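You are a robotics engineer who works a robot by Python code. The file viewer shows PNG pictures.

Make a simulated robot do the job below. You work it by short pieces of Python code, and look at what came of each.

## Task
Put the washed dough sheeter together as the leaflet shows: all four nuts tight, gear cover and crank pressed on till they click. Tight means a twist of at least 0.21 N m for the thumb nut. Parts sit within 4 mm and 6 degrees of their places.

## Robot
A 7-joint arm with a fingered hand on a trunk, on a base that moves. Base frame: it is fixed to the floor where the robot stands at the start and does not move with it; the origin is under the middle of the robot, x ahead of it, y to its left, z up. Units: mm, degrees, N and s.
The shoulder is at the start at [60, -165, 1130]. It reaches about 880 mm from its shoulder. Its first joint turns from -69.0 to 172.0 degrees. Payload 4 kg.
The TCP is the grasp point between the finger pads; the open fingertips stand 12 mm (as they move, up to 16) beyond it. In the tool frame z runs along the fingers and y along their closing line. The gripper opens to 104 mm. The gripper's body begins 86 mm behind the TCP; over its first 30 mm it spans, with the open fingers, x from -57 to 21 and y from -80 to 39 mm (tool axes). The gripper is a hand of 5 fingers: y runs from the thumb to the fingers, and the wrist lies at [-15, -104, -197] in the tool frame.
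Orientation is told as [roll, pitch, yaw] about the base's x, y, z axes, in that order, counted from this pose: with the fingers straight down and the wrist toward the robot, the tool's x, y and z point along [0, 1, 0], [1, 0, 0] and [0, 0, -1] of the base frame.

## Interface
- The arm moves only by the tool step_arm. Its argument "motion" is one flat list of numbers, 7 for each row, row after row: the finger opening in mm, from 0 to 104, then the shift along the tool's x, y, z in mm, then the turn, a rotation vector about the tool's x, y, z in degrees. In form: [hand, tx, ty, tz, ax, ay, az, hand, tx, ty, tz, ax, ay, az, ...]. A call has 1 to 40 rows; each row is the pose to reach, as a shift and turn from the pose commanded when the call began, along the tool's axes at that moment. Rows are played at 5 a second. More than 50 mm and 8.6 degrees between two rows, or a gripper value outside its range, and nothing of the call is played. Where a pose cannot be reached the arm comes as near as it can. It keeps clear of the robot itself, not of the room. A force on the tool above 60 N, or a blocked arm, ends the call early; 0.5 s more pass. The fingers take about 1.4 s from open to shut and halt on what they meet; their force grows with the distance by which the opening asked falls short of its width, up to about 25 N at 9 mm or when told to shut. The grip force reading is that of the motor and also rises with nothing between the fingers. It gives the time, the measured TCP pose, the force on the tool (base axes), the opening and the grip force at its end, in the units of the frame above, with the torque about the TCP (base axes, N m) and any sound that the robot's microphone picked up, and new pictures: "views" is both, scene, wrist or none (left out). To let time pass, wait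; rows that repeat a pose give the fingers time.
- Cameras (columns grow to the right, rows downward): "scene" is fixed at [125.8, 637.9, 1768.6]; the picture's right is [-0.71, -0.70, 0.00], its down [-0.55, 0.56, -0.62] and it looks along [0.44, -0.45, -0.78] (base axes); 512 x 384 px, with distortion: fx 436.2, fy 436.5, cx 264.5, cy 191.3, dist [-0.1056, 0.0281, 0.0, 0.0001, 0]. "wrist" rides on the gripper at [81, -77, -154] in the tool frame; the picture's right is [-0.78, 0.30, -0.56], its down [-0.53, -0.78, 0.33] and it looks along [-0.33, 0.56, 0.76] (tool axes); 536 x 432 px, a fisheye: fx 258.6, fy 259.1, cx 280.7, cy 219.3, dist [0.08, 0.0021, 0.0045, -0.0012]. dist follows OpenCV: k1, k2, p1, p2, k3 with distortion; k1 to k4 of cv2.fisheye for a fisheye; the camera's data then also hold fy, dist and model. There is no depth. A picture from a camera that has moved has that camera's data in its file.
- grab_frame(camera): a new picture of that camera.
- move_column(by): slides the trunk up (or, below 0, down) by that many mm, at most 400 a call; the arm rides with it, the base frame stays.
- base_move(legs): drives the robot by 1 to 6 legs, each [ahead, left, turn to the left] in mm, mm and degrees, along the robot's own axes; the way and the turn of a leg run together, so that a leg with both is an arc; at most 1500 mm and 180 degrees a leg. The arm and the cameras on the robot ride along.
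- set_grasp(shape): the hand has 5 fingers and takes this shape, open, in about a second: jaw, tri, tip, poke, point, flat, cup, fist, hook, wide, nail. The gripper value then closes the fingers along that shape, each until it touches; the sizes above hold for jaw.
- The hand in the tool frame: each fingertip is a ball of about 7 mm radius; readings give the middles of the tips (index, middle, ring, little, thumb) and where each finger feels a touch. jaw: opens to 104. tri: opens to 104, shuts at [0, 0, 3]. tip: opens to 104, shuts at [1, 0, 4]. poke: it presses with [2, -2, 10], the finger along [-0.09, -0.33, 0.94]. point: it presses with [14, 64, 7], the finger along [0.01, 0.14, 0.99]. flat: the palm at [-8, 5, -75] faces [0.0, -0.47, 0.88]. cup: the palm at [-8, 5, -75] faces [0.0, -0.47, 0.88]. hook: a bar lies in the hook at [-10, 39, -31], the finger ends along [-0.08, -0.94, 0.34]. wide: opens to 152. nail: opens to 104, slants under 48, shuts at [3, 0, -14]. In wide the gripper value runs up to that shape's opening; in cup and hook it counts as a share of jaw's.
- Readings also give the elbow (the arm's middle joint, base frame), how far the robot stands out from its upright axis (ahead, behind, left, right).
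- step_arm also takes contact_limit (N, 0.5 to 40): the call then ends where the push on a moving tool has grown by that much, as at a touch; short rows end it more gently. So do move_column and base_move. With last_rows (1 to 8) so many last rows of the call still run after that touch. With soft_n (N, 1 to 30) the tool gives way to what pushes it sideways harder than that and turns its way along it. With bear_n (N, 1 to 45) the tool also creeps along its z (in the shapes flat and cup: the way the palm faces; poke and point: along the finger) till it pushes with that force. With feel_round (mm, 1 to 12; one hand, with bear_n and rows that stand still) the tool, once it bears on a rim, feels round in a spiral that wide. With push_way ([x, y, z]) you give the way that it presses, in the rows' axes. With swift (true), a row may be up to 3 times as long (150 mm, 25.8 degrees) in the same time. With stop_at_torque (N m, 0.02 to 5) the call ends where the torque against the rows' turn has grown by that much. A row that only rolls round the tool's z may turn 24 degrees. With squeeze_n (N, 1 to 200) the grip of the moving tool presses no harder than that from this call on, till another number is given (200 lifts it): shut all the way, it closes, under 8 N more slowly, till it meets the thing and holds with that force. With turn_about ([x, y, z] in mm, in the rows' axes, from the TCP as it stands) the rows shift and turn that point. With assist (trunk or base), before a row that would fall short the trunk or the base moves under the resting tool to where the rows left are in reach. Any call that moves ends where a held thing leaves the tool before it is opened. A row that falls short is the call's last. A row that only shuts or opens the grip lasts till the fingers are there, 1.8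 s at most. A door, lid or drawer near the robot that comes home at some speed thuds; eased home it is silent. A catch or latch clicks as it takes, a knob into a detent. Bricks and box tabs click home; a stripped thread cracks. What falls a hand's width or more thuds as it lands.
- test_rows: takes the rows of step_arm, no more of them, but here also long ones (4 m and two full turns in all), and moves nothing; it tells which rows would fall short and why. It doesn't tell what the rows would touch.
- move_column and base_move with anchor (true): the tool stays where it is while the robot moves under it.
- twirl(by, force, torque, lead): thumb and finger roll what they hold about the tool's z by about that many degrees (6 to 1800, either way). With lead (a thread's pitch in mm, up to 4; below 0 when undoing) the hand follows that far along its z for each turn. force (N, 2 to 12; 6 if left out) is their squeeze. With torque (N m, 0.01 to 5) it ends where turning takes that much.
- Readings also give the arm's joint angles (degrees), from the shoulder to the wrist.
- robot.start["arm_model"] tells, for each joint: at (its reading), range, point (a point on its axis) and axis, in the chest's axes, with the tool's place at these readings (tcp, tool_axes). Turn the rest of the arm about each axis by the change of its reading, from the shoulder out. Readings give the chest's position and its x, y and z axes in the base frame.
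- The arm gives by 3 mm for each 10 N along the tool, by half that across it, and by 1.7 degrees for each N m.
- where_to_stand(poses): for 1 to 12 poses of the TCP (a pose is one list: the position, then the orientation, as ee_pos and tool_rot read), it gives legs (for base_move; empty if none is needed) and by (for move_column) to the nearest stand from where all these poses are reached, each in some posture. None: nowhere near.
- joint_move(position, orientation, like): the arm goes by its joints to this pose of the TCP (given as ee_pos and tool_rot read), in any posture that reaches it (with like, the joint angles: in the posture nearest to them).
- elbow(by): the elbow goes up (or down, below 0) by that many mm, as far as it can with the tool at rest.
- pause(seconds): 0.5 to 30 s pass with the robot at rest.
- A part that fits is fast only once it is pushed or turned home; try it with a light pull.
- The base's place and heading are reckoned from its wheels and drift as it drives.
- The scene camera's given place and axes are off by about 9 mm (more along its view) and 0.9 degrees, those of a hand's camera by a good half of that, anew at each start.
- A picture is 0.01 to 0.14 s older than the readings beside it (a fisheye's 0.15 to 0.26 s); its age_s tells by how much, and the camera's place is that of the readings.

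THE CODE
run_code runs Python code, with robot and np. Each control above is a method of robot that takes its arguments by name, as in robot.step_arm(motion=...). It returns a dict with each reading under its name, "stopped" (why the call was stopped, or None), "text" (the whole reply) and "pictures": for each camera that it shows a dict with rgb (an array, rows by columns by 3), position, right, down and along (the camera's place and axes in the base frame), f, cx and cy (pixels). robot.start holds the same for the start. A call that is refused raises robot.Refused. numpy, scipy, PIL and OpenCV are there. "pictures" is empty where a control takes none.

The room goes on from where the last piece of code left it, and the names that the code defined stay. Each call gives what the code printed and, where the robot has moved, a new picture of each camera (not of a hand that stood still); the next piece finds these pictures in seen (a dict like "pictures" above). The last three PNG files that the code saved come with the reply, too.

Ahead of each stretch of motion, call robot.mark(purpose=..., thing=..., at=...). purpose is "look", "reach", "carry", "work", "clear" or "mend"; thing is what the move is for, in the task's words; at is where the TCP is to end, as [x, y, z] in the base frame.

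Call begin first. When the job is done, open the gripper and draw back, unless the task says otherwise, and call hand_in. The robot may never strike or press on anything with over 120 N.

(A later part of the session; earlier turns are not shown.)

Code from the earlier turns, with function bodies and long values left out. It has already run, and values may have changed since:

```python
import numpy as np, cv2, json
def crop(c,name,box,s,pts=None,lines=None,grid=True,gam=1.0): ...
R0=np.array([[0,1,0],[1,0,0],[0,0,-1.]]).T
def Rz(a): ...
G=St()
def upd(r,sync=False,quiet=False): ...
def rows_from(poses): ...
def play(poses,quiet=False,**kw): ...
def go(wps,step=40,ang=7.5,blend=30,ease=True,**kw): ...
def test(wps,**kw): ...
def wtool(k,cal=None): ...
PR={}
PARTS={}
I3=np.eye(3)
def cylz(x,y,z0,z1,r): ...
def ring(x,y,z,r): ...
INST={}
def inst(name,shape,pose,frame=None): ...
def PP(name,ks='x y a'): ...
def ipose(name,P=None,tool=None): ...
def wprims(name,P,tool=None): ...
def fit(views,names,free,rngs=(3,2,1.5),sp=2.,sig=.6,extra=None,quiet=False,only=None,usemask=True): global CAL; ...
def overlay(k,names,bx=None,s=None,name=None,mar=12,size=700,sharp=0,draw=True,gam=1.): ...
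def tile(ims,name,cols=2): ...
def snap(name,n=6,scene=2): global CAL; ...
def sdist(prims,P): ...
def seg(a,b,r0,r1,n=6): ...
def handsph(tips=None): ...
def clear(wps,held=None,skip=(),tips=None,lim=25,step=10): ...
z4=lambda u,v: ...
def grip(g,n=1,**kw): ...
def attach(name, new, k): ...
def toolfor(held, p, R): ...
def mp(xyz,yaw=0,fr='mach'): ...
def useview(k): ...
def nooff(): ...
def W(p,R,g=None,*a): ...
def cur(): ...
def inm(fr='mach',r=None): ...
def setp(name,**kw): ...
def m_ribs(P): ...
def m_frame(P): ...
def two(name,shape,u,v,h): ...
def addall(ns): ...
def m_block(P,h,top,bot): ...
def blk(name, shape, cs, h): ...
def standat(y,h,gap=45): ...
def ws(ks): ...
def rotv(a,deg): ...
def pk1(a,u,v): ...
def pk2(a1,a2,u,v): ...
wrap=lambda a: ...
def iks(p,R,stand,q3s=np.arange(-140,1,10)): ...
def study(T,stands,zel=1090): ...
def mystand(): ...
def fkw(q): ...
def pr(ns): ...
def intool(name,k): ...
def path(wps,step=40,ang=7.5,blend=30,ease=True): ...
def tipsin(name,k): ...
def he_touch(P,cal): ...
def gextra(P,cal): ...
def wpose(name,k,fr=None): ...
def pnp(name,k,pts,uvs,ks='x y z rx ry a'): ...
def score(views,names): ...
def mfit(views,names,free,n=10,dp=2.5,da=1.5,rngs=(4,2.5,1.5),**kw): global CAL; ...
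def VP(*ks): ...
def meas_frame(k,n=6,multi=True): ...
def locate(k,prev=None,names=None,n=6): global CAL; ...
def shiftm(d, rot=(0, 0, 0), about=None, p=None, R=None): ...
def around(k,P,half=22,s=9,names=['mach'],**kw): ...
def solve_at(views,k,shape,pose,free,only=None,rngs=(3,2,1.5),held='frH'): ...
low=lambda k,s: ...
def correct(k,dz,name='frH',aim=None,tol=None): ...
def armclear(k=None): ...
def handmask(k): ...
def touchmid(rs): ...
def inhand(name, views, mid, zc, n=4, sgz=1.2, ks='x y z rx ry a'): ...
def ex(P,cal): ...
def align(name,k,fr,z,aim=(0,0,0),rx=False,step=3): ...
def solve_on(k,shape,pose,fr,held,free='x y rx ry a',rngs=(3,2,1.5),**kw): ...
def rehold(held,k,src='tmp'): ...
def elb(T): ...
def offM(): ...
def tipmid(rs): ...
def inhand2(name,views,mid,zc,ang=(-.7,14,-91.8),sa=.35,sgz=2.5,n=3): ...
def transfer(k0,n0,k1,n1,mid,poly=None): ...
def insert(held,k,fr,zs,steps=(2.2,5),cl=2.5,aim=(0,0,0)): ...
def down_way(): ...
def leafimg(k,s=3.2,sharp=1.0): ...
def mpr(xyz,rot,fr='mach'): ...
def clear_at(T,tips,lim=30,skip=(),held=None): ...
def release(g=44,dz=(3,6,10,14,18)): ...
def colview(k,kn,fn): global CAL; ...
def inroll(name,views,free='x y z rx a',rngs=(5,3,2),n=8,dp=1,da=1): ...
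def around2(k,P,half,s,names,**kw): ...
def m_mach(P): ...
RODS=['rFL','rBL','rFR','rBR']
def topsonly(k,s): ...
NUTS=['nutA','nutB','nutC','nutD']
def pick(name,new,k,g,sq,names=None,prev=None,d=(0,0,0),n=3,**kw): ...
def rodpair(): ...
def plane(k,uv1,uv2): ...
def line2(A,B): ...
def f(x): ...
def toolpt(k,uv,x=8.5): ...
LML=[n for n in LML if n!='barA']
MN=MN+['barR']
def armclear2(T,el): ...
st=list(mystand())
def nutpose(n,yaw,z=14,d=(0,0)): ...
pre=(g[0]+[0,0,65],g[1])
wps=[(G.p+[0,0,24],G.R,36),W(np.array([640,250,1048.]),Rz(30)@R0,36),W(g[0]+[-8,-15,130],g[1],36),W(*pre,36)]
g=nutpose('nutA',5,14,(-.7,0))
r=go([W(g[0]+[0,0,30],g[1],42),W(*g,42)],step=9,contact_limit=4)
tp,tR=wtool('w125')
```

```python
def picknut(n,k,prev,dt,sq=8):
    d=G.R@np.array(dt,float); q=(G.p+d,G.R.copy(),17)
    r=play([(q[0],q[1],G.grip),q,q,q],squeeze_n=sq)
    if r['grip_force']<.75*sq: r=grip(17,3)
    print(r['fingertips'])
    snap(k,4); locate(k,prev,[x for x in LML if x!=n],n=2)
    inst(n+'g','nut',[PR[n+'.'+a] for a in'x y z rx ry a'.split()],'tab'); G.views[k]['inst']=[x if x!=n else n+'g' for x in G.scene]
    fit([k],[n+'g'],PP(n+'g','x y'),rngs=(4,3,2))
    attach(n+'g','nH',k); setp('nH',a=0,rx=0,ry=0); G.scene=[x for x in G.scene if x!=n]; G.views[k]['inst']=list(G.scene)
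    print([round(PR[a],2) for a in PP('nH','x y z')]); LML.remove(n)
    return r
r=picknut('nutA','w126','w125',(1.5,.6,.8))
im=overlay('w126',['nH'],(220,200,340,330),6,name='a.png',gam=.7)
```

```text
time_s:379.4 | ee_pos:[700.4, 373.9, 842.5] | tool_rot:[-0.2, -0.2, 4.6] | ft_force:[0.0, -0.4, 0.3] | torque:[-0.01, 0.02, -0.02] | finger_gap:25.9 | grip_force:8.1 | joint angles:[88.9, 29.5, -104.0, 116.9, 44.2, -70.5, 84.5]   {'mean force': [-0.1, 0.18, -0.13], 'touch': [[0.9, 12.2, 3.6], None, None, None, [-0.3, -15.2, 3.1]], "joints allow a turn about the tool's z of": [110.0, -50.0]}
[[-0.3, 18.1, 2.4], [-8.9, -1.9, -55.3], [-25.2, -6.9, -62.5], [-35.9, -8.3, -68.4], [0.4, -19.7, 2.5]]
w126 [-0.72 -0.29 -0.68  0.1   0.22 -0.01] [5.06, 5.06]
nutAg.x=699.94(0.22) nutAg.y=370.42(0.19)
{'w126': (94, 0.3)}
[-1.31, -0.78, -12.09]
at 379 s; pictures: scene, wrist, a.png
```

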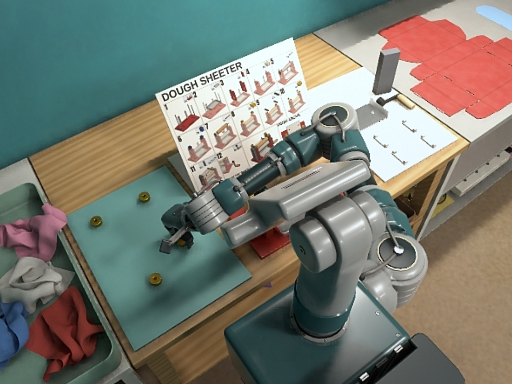

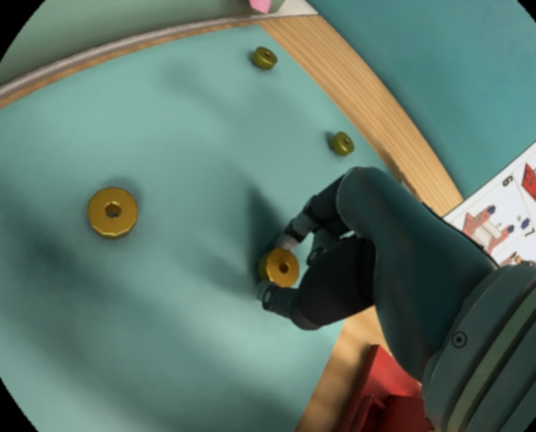

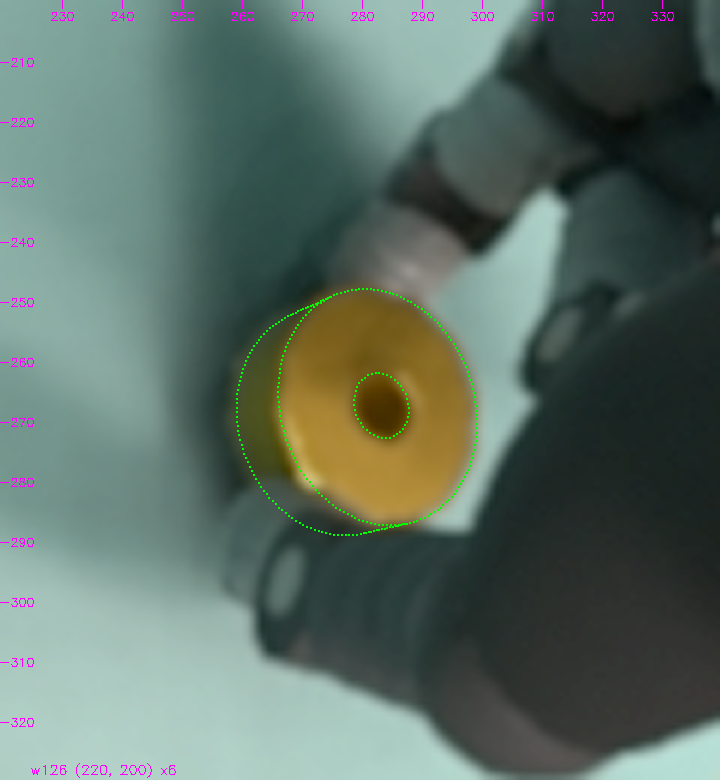

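```python
def rodp(rod,z,yaw=90,d=(0,0)): 
    p,R=ipose(rod); return p+R@[d[0],d[1],z],R@Rz(yaw)
def carrynut(rod,off,via):
    G.off=(np.array(off,float),np.eye(3))
    a=toolfor('nH',*rodp(rod,203)); b_=toolfor('nH',*rodp(rod,184))
    robot.mark(purpose='carry',thing='thumb nut',at=list(map(float,W(*toolfor('nH',*rodp(rod,176)))[0])))
    lift=[(G.p+[0,0,z],G.R,17) for z in(7,15,26)]
    sp=G.p; G.p=lift[-1][0]
    wps=[(sp+[0,0,85],G.R,17)]+[W(*v) for v in via]+[W(*a),W(*b_)]
    clear(wps,held='nH',lim=20); ps=lift+path(wps,step=36); G.p=sp
    t=robot.test_rows(motion=rows_from(ps[:40]))['text']; print(t[:60],len(ps)); assert t.startswith('every')
    return play(ps)
r=carrynut('rBR',(-1.5,0,2),[(np.array([665,255,1050.]),Rz(35)@R0)])
snap('w127',6); locate('w127','w121',n=6)
print(wpose('nH','w127','rBR'),r['fingertips'])
tile([overlay('w127',['nH','frR','barR']+RODS,(220,225,330,325),7,sharp=1,gam=.7,draw=d) for d in(True,False)],'a.png')
```

```text
clearance {'rBR/fing': (15.6, '54/54'), 'rBR/thumb': (13.9, '54/54'), 'rBR/held': (6.9, '54/54')}
every row is in reach
fingertips at the last pose, as now be 19
time_s:384.1 | ee_pos:[592.7, -17.7, 1031.8] | tool_rot:[0.2, 0.3, 78.6] | ft_force:[0.2, 0.0, -1.0] | torque:[0.03, 0.01, -0.01] | finger_gap:24.3 | grip_force:7.7 | joint angles:[98.4, 75.5, -82.1, 82.9, 126.5, -97.8, -73.4]   {'touch': [[1.1, 14.1, 4.2], None, None, None, [0.5, -13.4, 3.2]], "joints allow a turn about the tool's z of": [240.0, -90.0]}
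w127 [-1.21  0.06  0.09 -0.21 -0.   -0.11] [5.22, 5.22, 5.22, 5.22, 5.2, 5.13]
[  0.41   0.59 184.78   0.13   0.52  89.86] [[1.0, 17.8, 4.1], [-9.5, -1.7, -59.0], [-24.9, -4.4, -65.1], [-37.3, -6.5, -70.3], [0.4, -19.7, 2.5]]
at 384 s; pictures: scene, wrist, a.png
```

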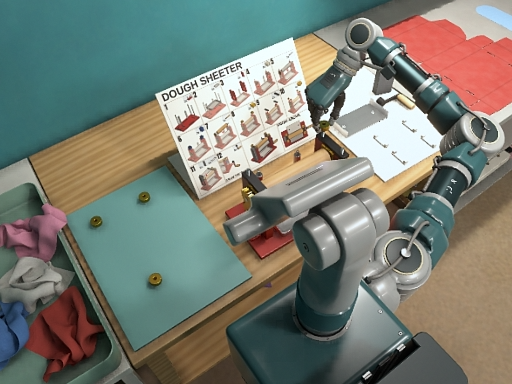

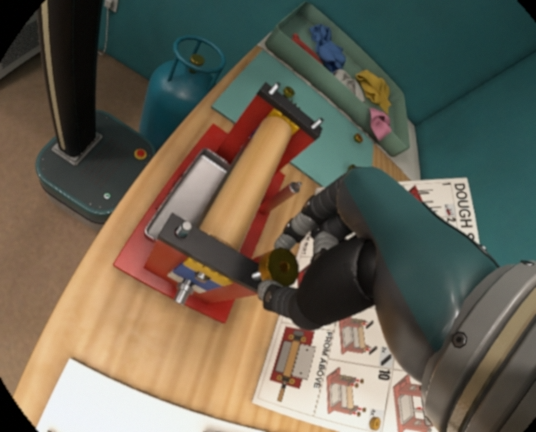

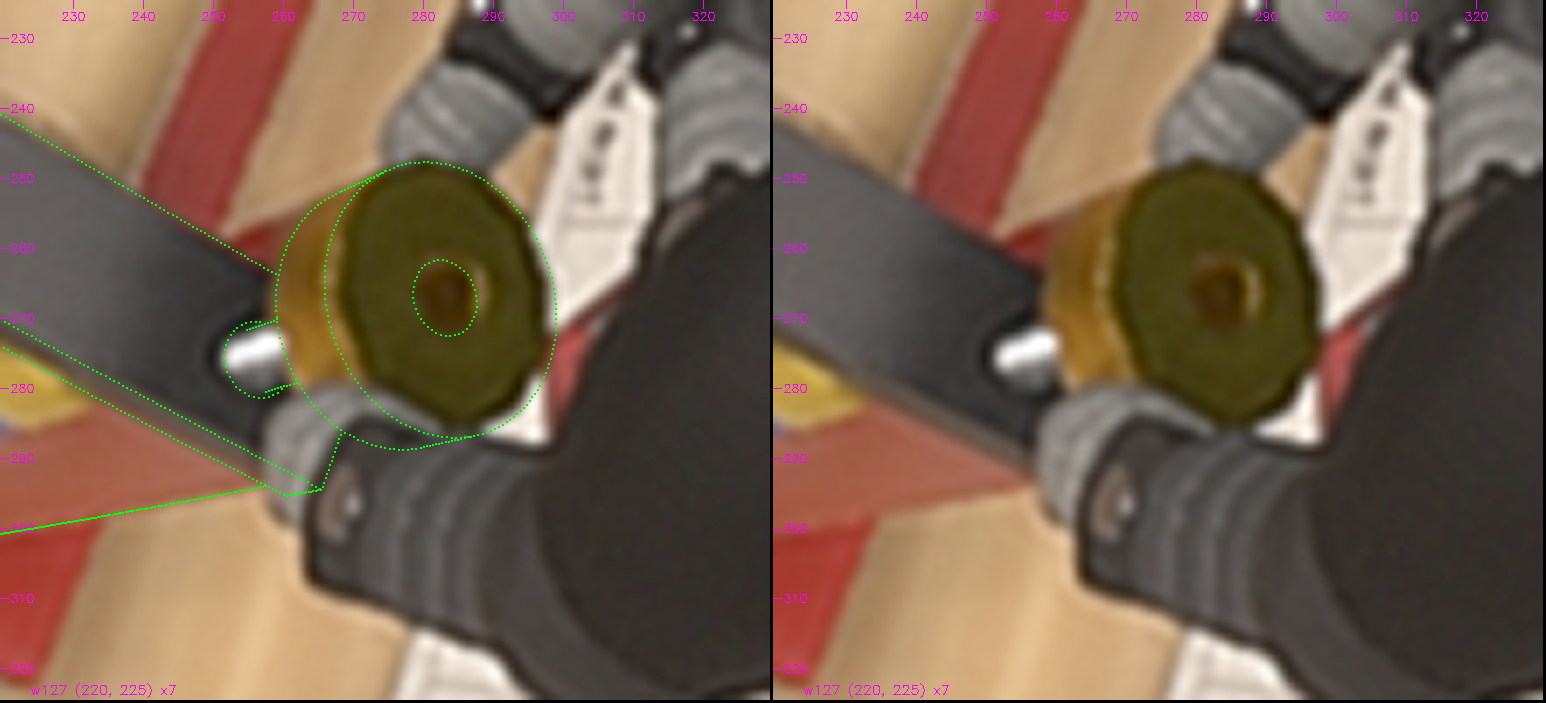

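```python
PR.update(Nc=1.1)
PARTS['nut']=lambda P:[cylz(0,0,P['Nz'],P['Nh']-P['Nc'],P['Nr']),cylz(0,0,0,P['Nz'],P['Nb']),ring(0,0,P['Nh'],P['Nhr']),ring(0,0,P['Nh'],P['Nr']-P['Nc'])]
def innut(views,mid,free='x y z rx ry',zc=9.,n=6,sa=4.):
    ks=PP('nH',free)
    def ex(P,cal):
        p,R=ipose('nH',P,(np.zeros(3),I3)); c=p+R@[0,0,zc]
        return [(c[1]-mid)/.4,(((np.array([0,mid,3.3])-p)@R)[2]-zc)/1.2,P['nH.rx']/sa,P['nH.ry']/sa]
    mfit(views,['nH'],ks,n=n,dp=.7,da=2,rngs=(3,2),extra=ex)
tm=lambda ks:np.mean([(G.views[k]['r']['fingertips'][0][1]+G.views[k]['r']['fingertips'][4][1])/2 for k in ks])
print(tm(['w126','w127']))
innut(['w126'],tm(['w126','w127'])-.5); a=overlay('w126',['nH'],(245,235,315,305),10,sharp=1,gam=.7)
innut(['w127'],tm(['w126','w127'])-.5); print(wpose('nH','w127','rBR'))
tile([a,overlay('w127',['nH'],(245,235,315,305),10,sharp=1,gam=.7)]+[overlay(k,['nH'],(245,235,315,305),10,sharp=1,gam=.7,draw=False) for k in('w126','w127')],'a.png')
```

```text
-0.8749999999999991
nH.x=-0.84(0.54) nH.y=-1.32(0.74) nH.z=-11.36(0.71) nH.rx=-1.76(2.31) nH.ry=-2.87(2.35)
{'w126': (129, 0.58)}
scores [np.float32(5.04), np.float32(5.04), np.float32(5.04), np.float32(5.04), np.float32(5.04), np.float32(5.02)]
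nH.x=-1.04(0.55) nH.y=-0.05(0.67) nH.z=-11.02(0.71) nH.rx=-0.22(2.38) nH.ry=-0.94(2.65)
{'w127': (127, 0.51)}
scores [np.float32(5.1), np.float32(5.05), np.float32(5.05), np.float32(5.03), np.float32(5.03), np.float32(5.03)]
[ -0.32   0.86 185.85  -0.09  -0.42  89.86]
at 384 s; pictures: a.png
```

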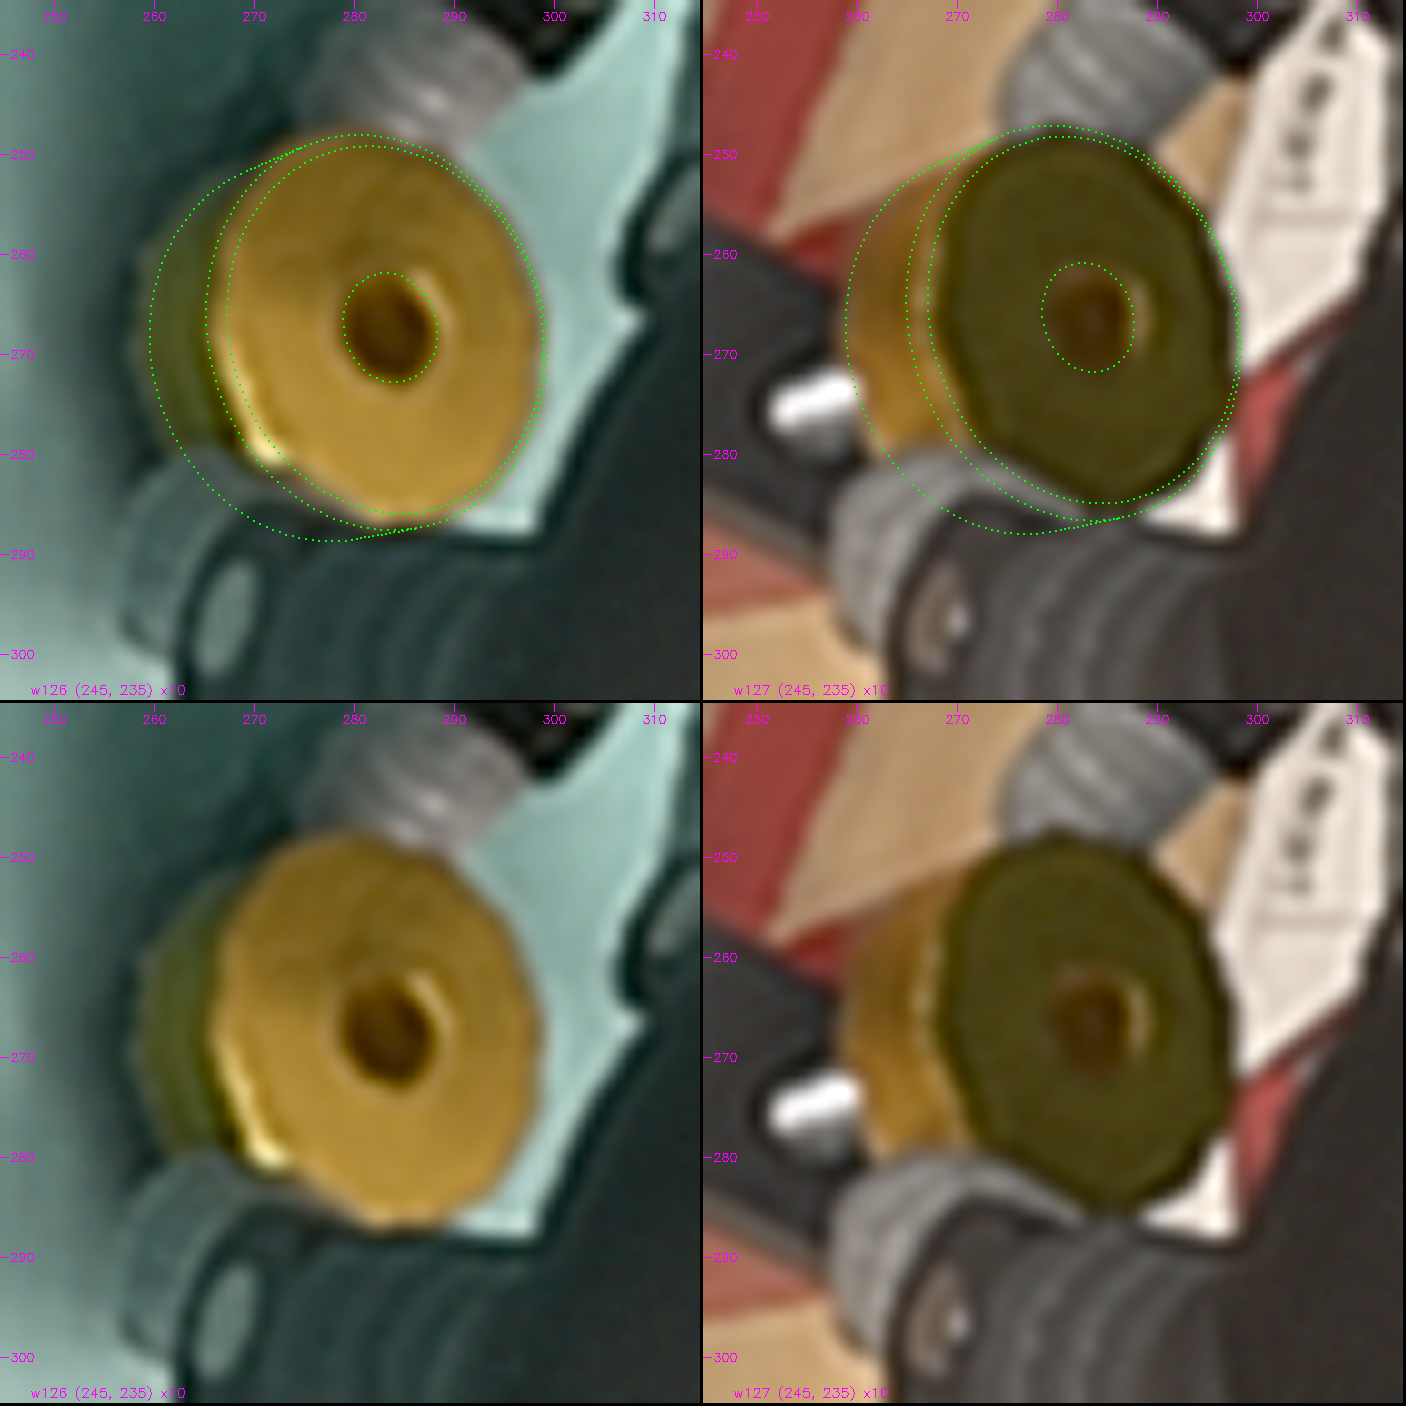

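```python
setp('nH',x=-1.3,y=0,z=-11.5,rx=0,ry=0); print(wpose('nH','w127','rBR'))
def nutdown(k,rod,zs,step=1.5,cl=2.5,d=(0,0)):
    useview(k); r=go([W(*toolfor('nH',*rodp(rod,z,d=d))) for z in zs],step=step,ease=False,blend=0,contact_limit=cl); return r
r=nutdown('w127','rBR',(181,166))
snap('w128',6); locate('w128','w127',n=3); print(wpose('nH','w128','rBR'),r['fingertips'])
tile([overlay('w128',['nH','frR','barR']+RODS,(235,230,320,310),9,sharp=1,gam=.7,draw=d) for d in(True,False)],'a.png')
```

```text
[ -0.37   0.6  185.37   0.13   0.52  89.86]
offset [-0.93  0.6   2.77] [-0.48  0.23 -0.14]
time_s:387.1 | ee_pos:[593.5, -16.8, 1012.1] | tool_rot:[-0.1, -0.1, 78.6] | ft_force:[-0.6, -0.2, -0.9] | torque:[0.04, 0.03, 0.02] | finger_gap:25.2 | grip_force:7.9 | joint angles:[96.0, 76.3, -82.5, 83.6, 126.5, -95.4, -75.3]   {'touch': [[1.1, 12.9, 3.4], None, None, None, [0.0, -14.2, 2.6]], "joints allow a turn about the tool's z of": [240.0, -100.0]}
w128 [-1.65 -0.76  1.52 -0.16 -0.   -0.21] [5.32, 5.3, 5.29]
[  0.29   0.   167.53  -0.15   0.05  89.87] [[1.0, 17.8, 4.1], [-9.5, -1.7, -59.0], [-24.9, -4.4, -65.1], [-37.3, -6.5, -70.3], [0.7, -19.9, 2.4]]
at 387 s; pictures: scene, wrist, a.png
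```

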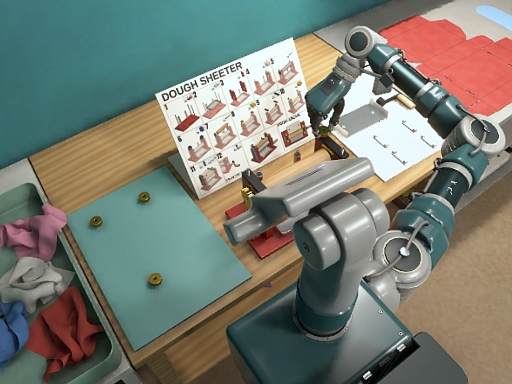

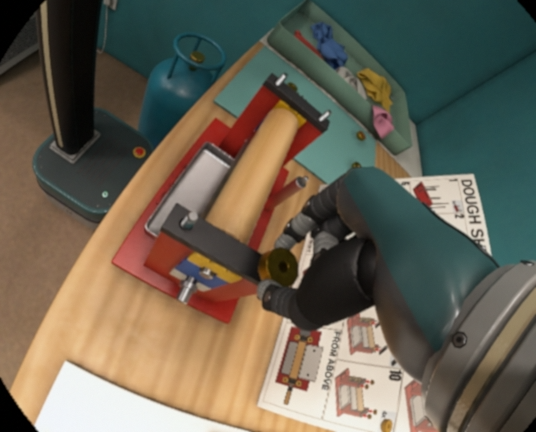

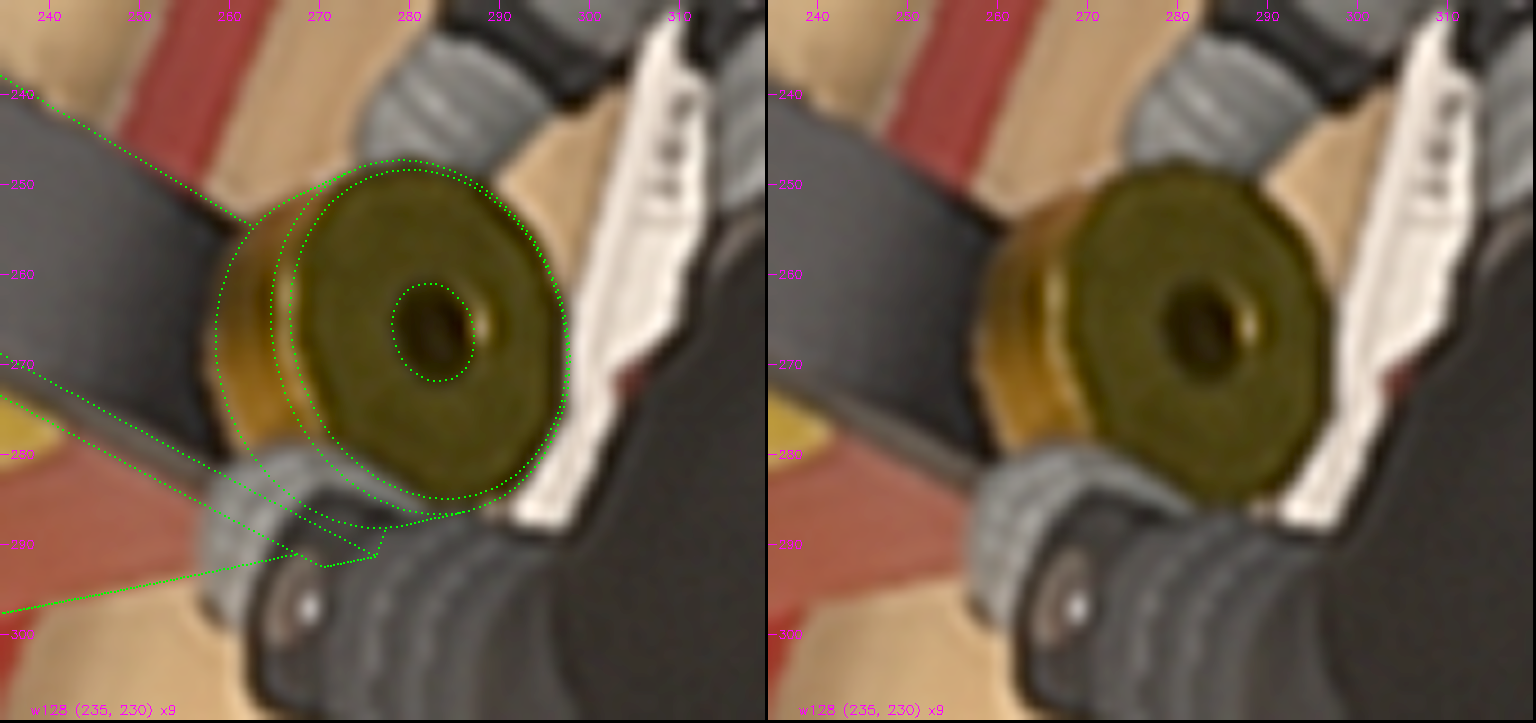

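```python
r=nutdown('w128','rBR',(159,),step=1.3,cl=2.5)
snap('w129',6); locate('w129','w128',n=3); print(wpose('nH','w129','rBR'),r['fingertips'])
tile([overlay('w129',['nH','frR','barR']+RODS,(235,230,320,310),9,sharp=1,gam=.7,draw=d) for d in(True,False)],'a.png')
```

```text
offset [-0.67  0.57  4.29] [-0.56  0.1  -0.27]
time_s:388.4 | ee_pos:[594.0, -17.8, 1011.2] | tool_rot:[-0.1, -0.1, 78.6] | ft_force:[-1.8, 0.6, 0.0] | torque:[0.01, 0.0, -0.03] | finger_gap:23.9 | grip_force:7.6 | joint angles:[95.8, 76.4, -82.4, 83.7, 126.5, -95.4, -75.3] | STOP: stopped in row 4: the force on the tool changed by as much as was asked; the commanded pose now lies on the row's line, as far along as the tool got {'touch': [[0.7, 13.0, 3.6], None, None, None, [0.0, -15.4, 2.9]], "joints allow a turn about the tool's z of": [240.0, -100.0], 'stopped in row 4': "the force on the tool changed by as much as was asked; the commanded pose now lies on the row's line, as far along as the tool got"}
w129 [-1.71 -0.23  0.17 -0.15 -0.03 -0.13] [5.26, 5.26, 5.19]
[ -0.17   0.47 165.76  -0.14   0.02  89.88] [[0.1, 17.7, 4.3], [-9.1, -3.1, -59.0], [-24.9, -4.4, -65.1], [-37.3, -6.5, -70.3], [0.2, -20.4, 2.4]]
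at 388 s; pictures: scene, wrist, a.png
```

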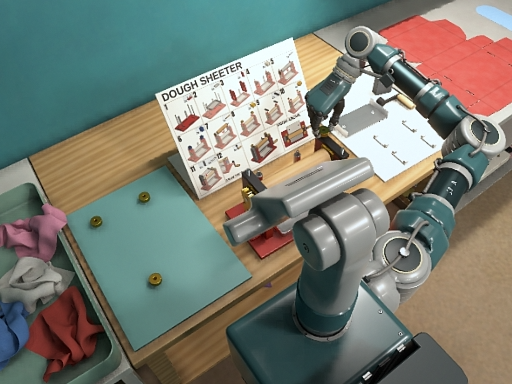

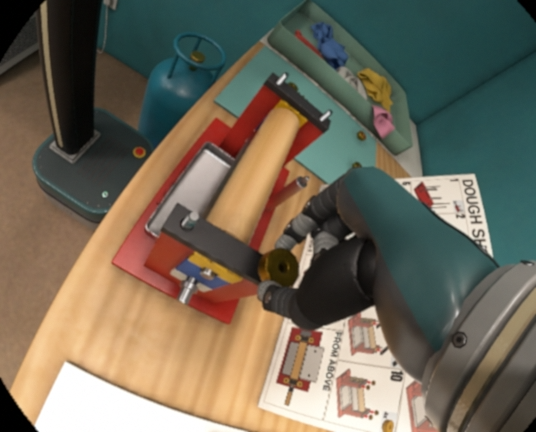

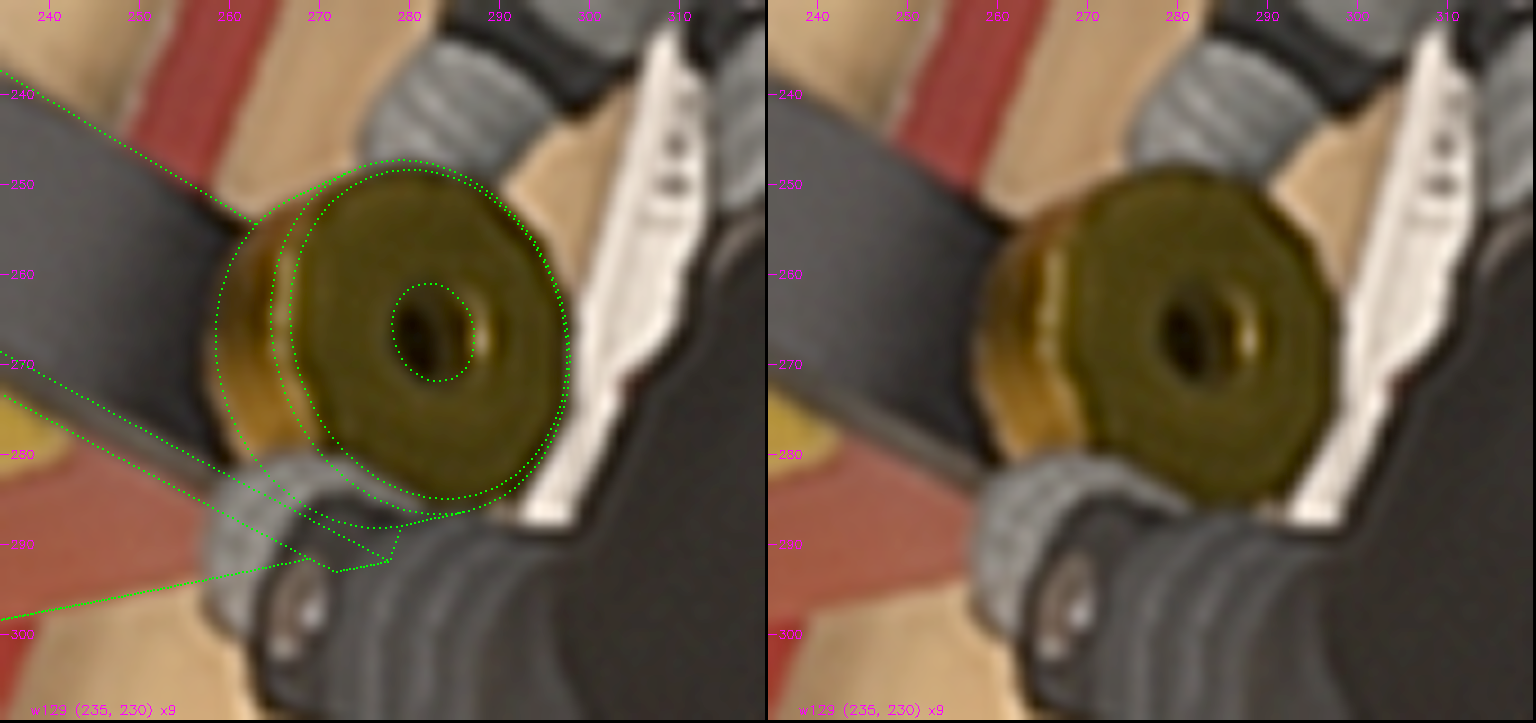

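```python
robot.mark(purpose='work',thing='thumb nut',at=list(map(float,G.p+[0,0,-5])))
r=robot.twirl(by=1800,force=6,torque=0.27,lead=1.25); upd(r,sync=True); print(r['text'])
G.grip=r['finger_gap']
G.scene=[n for n in G.scene if n!='nH']; inst('nBR','nut',[0,0,161,0,0,0],'rBR'); G.scene.append('nBR')
snap('w130',6); locate('w130','w129',n=3); mfit(['w130'],['nBR'],PP('nBR','z'),n=4,dp=2,rngs=(3,2))
tile([overlay('w130',['nBR','frR','barR']+RODS,(235,230,320,310),9,sharp=1,gam=.7,draw=d) for d in(True,False)],'a.png')
```

```text
time_s:464.0 | ee_pos:[608.2, -13.5, 1007.4] | tool_rot:[1.4, 0.1, -66.8] | ft_force:[0.3, 0.5, -0.2] | torque:[-0.01, 0.02, -0.02] | finger_gap:33.0 | grip_force:0.1 | joint angles:[67.3, 71.9, -48.4, 119.6, 53.8, -112.8, 87.6]   {'mean force': [1.26, 0.86, 0.23], 'fingers rolled': 1064.0, 'strokes': 26}
time_s: 464.0
ee_pos: [608.2, -13.5, 1007.4]
tool_rot: [1.4, 0.1, -66.8]
ft_force: [0.3, 0.5, -0.2]
mean force: [1.26, 0.86, 0.23]
torque: [-0.01, 0.02, -0.02]
finger_gap: 33.0
grip_force: 0.1
shape: tip
fingertips: [[0.9, 25.1, 4.4], [-9.7, -4.2, -47.9], [-24.5, -7.1, -54.6], [-36.1, -9.0, -60.9], [0.2, -25.3, 3.3]]
joint angles: [67.3, 71.9, -48.4, 119.6, 53.8, -112.8, 87.6]
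elbow: [293.1, -76.6, 1092.7]
trunk travel left (down, up): [-620.0, 290.0]
robot x, y, heading: [205.6, 426.6, -10.2]
stands out: [513.0, 240.0, 240.0, 563.0]
chest position: [208.4, 424.2, 1126.1]
chest axes: [[0.9843, -0.1767, -0.0018], [0.1767, 0.9843, 0.0036], [0.0012, -0.0038, 1.0]]
fingers rolled: 1064.0
strokes: 26
w130 [-5.28 -2.03 -0.11  0.16  0.15 -0.36] [5.0, 4.63, 2.7]
nBR.z=159.90(0.40)
{'w130': (80, 0.34)}
scores [np.float32(4.73), np.float32(4.71), np.float32(4.71), np.float32(4.56)]
at 464 s; pictures: scene, wrist, a.png
```

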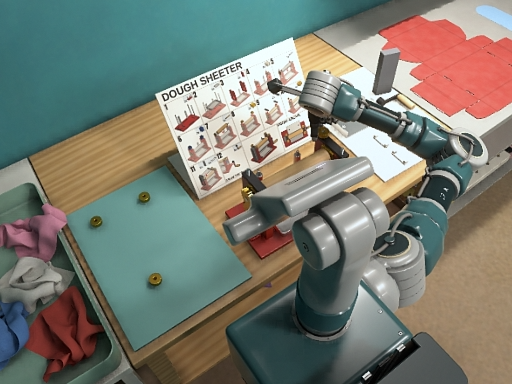

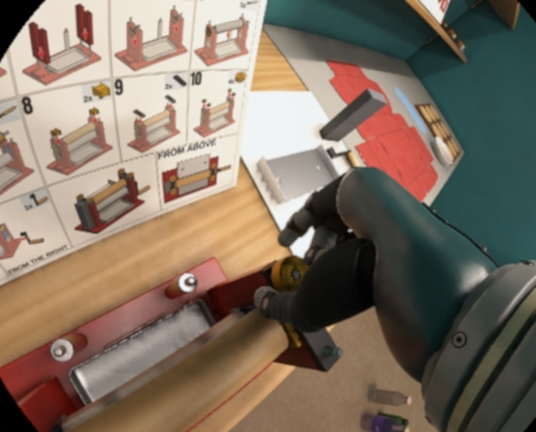

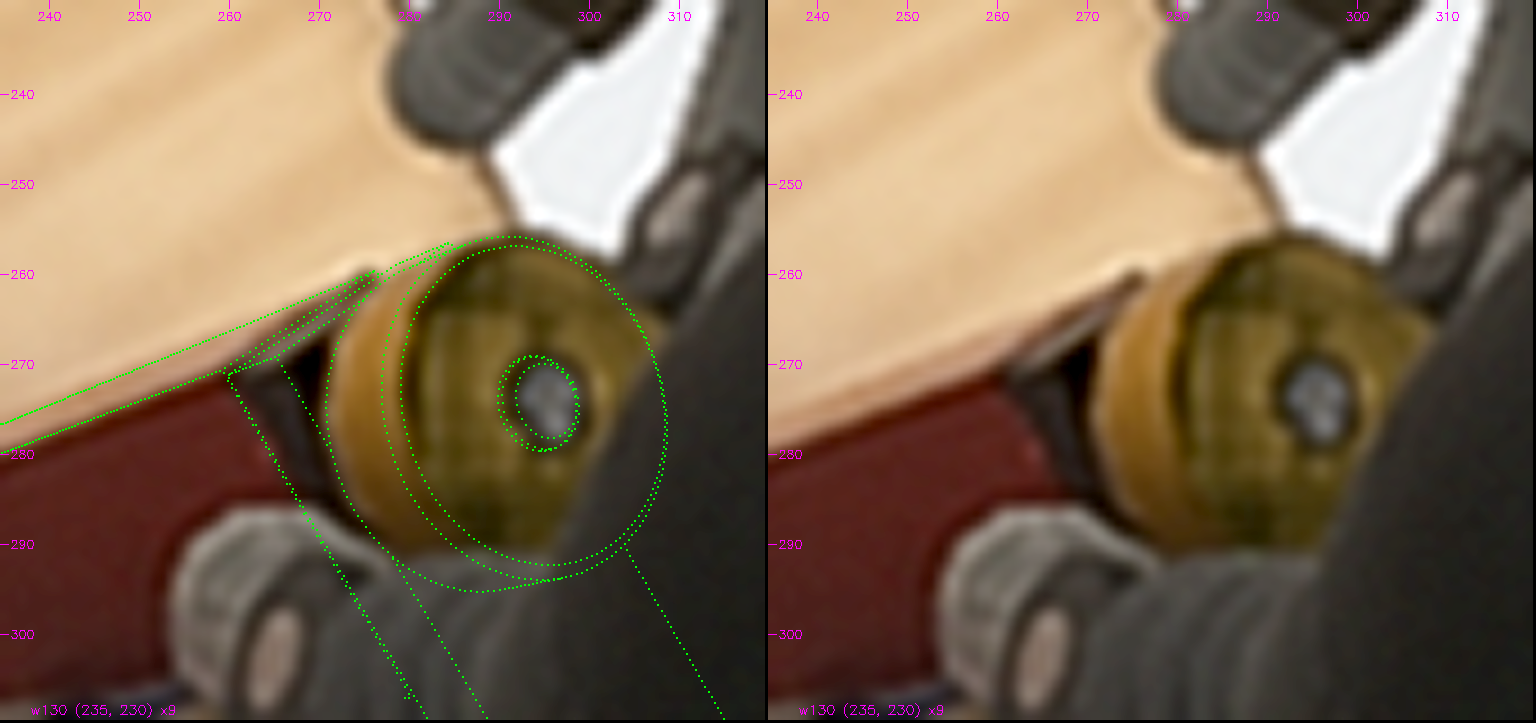

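```python
print({k:v for k,v in r.items() if k not in('text','pictures')})
print(intool('nBR','w130'))
print(inm('rBR'))
im=overlay('w130',MN+['nBR'],(0,100,440,432),2.4,name='a.png')
print(robot.twirl.__doc__)
```

```text
{'stopped': None, 'time_s': 464.0, 'ee_pos': [608.2, -13.5, 1007.4], 'tool_rot': [1.4, 0.1, -66.8], 'ft_force': [0.3, 0.5, -0.2], 'mean force': [1.26, 0.86, 0.23], 'torque': [-0.01, 0.02, -0.02], 'finger_gap': 33.0, 'grip_force': 0.1, 'shape': 'tip', 'fingertips': [[0.9, 25.1, 4.4], [-9.7, -4.2, -47.9], [-24.5, -7.1, -54.6], [-36.1, -9.0, -60.9], [0.2, -25.3, 3.3]], 'joint angles': [67.3, 71.9, -48.4, 119.6, 53.8, -112.8, 87.6], 'elbow': [293.1, -76.6, 1092.7], 'trunk travel left (down, up)': [-620.0, 290.0], 'robot x, y, heading': [205.6, 426.6, -10.2], 'stands out': [513.0, 240.0, 240.0, 563.0], 'chest position': [208.4, 424.2, 1126.1], 'chest axes': [[0.9843, -0.1767, -0.0018], [0.1767, 0.9843, 0.0036], [0.0012, -0.0038, 1.0]], 'fingers rolled': 1064.0, 'strokes': 26}
[ -1.09 -12.81 -13.36  -1.01   0.95  55.8 ]
[ 15.55   8.72 173.45   1.4    0.1  -55.4 ]
None
at 464 s; pictures: a.png
```

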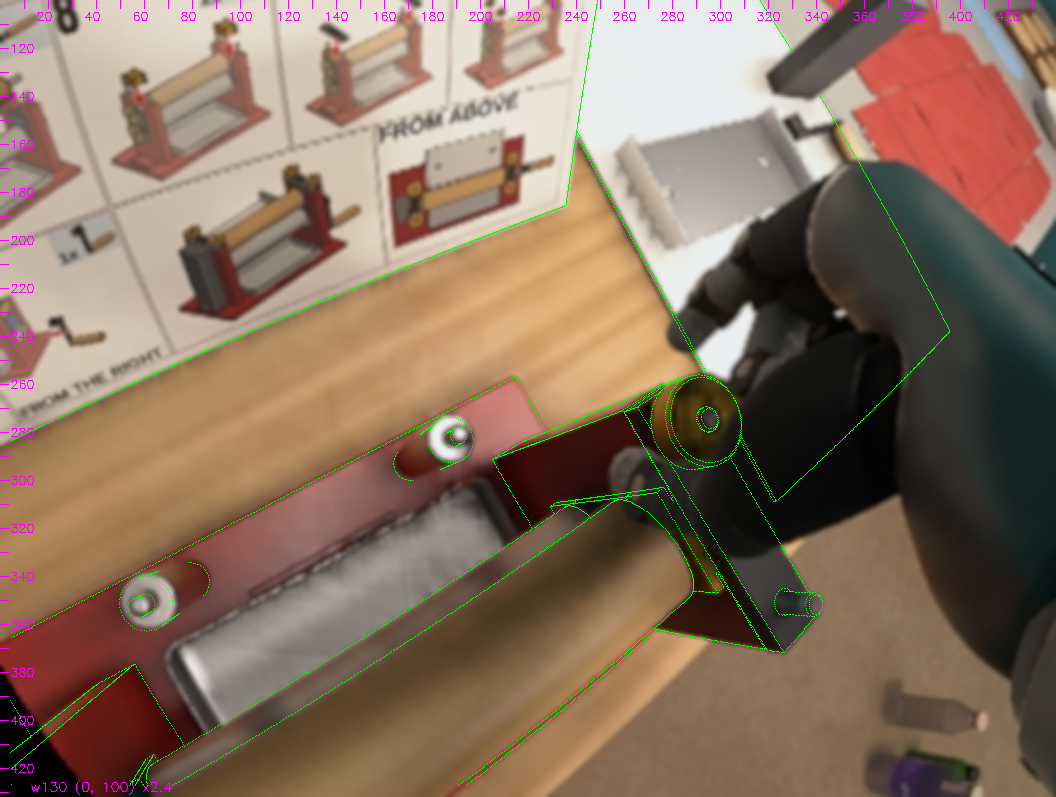

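```python
import inspect
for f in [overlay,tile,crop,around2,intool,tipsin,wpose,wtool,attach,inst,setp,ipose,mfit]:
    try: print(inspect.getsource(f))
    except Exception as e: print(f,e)
from PIL import Image
Image.fromarray(np.clip(G.views['w130']['rgb'],0,255).astype('uint8')).resize((1072,864),Image.LANCZOS).save('a.png')
im=leafimg('w130')
print(type(im),getattr(im,'shape',None))
```

```text
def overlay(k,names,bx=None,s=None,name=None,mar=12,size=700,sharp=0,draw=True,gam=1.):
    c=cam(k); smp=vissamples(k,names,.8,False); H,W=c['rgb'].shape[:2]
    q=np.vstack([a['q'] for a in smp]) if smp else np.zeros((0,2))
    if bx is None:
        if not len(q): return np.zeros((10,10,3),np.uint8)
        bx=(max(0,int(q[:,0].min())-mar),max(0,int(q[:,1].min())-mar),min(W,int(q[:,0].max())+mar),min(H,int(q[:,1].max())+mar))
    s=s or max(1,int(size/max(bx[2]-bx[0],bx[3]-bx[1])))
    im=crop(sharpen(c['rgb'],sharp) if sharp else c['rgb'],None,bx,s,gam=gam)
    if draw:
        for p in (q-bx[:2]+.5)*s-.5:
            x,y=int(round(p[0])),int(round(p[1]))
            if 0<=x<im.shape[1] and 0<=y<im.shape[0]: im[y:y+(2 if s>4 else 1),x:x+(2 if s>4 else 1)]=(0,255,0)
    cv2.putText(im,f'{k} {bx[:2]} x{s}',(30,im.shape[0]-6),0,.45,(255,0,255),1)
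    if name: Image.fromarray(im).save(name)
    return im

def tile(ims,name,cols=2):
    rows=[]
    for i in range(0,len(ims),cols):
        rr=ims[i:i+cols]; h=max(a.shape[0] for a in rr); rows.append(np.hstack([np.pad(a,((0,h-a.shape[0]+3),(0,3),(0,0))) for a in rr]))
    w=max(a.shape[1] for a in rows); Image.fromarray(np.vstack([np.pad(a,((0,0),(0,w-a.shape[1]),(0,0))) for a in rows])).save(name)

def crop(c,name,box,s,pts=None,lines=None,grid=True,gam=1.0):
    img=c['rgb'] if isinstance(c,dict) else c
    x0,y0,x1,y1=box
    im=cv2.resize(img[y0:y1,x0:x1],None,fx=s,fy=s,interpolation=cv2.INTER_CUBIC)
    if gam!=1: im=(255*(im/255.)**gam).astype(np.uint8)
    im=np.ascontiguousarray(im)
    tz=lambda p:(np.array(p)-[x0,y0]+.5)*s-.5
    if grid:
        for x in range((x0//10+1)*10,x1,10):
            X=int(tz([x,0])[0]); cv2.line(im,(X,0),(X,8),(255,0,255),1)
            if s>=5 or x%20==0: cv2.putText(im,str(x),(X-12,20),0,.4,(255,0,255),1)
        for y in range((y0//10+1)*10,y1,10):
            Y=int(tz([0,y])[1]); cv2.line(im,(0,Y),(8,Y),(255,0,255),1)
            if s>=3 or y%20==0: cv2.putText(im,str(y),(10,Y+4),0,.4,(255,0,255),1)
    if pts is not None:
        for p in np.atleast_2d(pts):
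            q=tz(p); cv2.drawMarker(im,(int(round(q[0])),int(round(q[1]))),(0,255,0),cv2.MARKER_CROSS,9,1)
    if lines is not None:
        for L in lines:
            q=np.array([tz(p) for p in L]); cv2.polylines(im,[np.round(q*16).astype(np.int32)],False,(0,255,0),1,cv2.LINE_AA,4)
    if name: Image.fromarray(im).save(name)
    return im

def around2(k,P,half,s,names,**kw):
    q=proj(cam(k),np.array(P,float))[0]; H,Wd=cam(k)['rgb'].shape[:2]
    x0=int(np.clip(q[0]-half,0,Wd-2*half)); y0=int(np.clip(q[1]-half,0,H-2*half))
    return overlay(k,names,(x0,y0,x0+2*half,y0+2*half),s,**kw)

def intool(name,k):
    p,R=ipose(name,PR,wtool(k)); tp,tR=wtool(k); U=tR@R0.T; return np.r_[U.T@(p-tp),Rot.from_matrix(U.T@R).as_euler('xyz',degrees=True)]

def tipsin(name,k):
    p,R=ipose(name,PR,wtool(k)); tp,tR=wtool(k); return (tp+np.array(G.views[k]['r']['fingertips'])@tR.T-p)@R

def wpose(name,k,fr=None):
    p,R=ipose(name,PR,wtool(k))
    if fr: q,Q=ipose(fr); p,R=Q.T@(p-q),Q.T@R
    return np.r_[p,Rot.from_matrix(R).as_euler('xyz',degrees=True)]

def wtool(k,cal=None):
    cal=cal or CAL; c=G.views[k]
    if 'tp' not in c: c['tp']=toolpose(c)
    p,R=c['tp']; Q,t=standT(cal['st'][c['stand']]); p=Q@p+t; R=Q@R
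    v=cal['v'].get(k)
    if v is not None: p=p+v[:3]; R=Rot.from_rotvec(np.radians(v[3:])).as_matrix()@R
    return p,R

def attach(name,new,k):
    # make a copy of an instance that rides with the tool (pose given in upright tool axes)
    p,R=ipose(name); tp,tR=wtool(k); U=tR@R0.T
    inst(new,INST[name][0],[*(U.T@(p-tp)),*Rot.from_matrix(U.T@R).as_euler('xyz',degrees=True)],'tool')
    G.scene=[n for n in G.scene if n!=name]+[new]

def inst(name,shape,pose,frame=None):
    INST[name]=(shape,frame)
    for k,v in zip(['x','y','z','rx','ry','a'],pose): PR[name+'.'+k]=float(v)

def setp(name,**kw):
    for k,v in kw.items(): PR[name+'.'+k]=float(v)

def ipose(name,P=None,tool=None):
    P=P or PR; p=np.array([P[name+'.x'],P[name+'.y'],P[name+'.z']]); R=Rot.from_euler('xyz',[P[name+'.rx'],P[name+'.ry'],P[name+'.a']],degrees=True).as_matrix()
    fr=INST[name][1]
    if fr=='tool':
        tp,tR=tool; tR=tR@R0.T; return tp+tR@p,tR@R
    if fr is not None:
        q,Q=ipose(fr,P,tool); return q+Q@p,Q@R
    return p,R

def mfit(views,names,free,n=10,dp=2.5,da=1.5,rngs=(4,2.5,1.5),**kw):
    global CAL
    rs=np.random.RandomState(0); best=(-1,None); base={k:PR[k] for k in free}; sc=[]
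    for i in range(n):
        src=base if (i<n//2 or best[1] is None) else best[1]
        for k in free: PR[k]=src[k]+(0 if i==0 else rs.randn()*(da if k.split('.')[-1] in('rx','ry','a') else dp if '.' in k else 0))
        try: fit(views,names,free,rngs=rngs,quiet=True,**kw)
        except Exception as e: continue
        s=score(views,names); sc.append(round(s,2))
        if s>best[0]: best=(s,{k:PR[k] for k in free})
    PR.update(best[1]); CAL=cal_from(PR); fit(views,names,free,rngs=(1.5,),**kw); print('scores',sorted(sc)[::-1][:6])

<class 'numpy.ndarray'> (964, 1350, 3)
at 464 s; pictures: a.png
```

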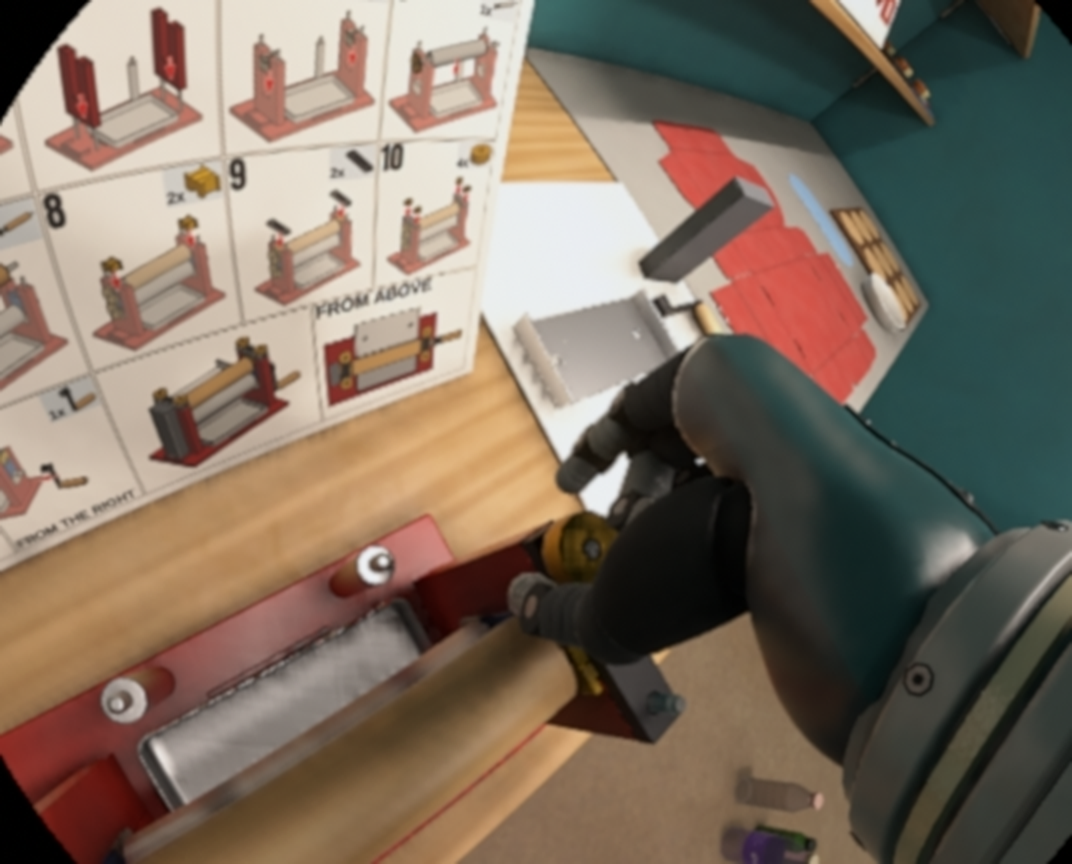

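```python
useview('w130')
print(inm(), [round(PR[a],2) for a in PP('nBR','x y z rx ry a')], INST['nBR'])
def nutT(rod,yaw,z=175,d=(-.5,0)):
    p,R=ipose(rod); Rt=R@Rz(yaw)@R0
    return p+R@[0,0,z]+Rt@[d[0],d[1],0],Rt
wps=[W(*nutT('rBR',y,z),42) for y,z in((-42,177),(0,177),(40,177),(80,176))]
test(wps,ang=8.2)
clear(wps,lim=12)
```

```text
offset [-5.   -1.72  0.09] [ 0.16  0.12 -0.41]
[  52.55 -102.48  173.45    1.4     0.1   -55.4 ] [0.0, 0.0, 159.9, 0.0, 0.0, 0.0] ('nut', 'rBR')
every row is in reach
fingertips at the last pose, as now bent (base frame): [[607.0, 6.0, 1007.0], [605.0, -24.0, 1059.0], [619.0, -33.0, 1066.0], [628.0, -39.0, 1072.0], [589.0, -42.0, 1008.0]]
clearance {'rBR/thumb': (8.6, '29/46'), 'barR/fing': (9.3, '5/46'), 'barR/thumb': (5.4, '13/46'), 'nBR/fing': (6.2, '6/46'), 'nBR/thumb': (-2.1, '29/46')}
at 464 s; pictures: scene, wrist
```

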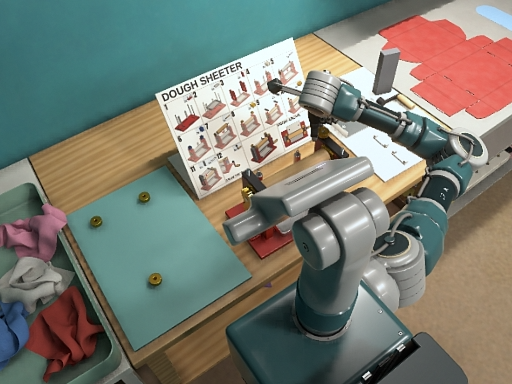

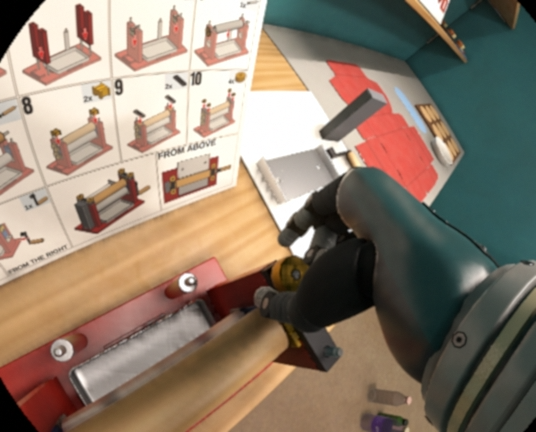

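```python
o0=G.off[0].copy(); o1=np.array([-1.5,0,2.]); wps=[]
for y,z,f in((-45,177,0),(0,178,.35),(40,178,.7),(80,176,1)):
    G.off=(o0*(1-f)+o1*f,np.eye(3)); wps.append(W(*nutT('rBR',y,z),46))
robot.mark(purpose='mend',thing='thumb nut',at=list(map(float,wps[-1][0])))
r=go(wps,ang=8.2,step=10)
snap('w131',4); locate('w131','w130',MN,n=6)
print(intool('nBR','w131')); print(tipsin('nBR','w131'))
tile([overlay('w131',MN+['nBR']),around2('w131',ipose('nBR')[0],40,8,['nBR','barR','rBR'])],'a.png')
```

```text
time_s:468.1 | ee_pos:[594.1, -19.5, 1010.1] | tool_rot:[-0.3, -0.2, 68.5] | ft_force:[0.6, -0.7, 0.6] | torque:[-0.02, 0.02, -0.03] | finger_gap:42.0 | grip_force:0.1 | joint angles:[68.2, 77.0, -48.4, 87.5, 118.6, -94.8, -63.5]   {"joints allow a turn about the tool's z of": [140.0, -110.0]}
w131 [-0.54 -0.83 -1.2  -0.15 -0.05 -0.07] [5.4, 5.4, 5.4, 5.39, 4.28, 3.51]
[  0.     1.92 -14.65   0.02   0.5  -79.83]
[[  6.9   28.71  10.8 ]
 [  9.89  -5.31  62.54]
 [ 24.14 -11.63  69.47]
 [ 35.16 -15.55  75.87]
 [ -3.64 -29.44  11.43]]
at 468 s; pictures: scene, wrist, a.png
```

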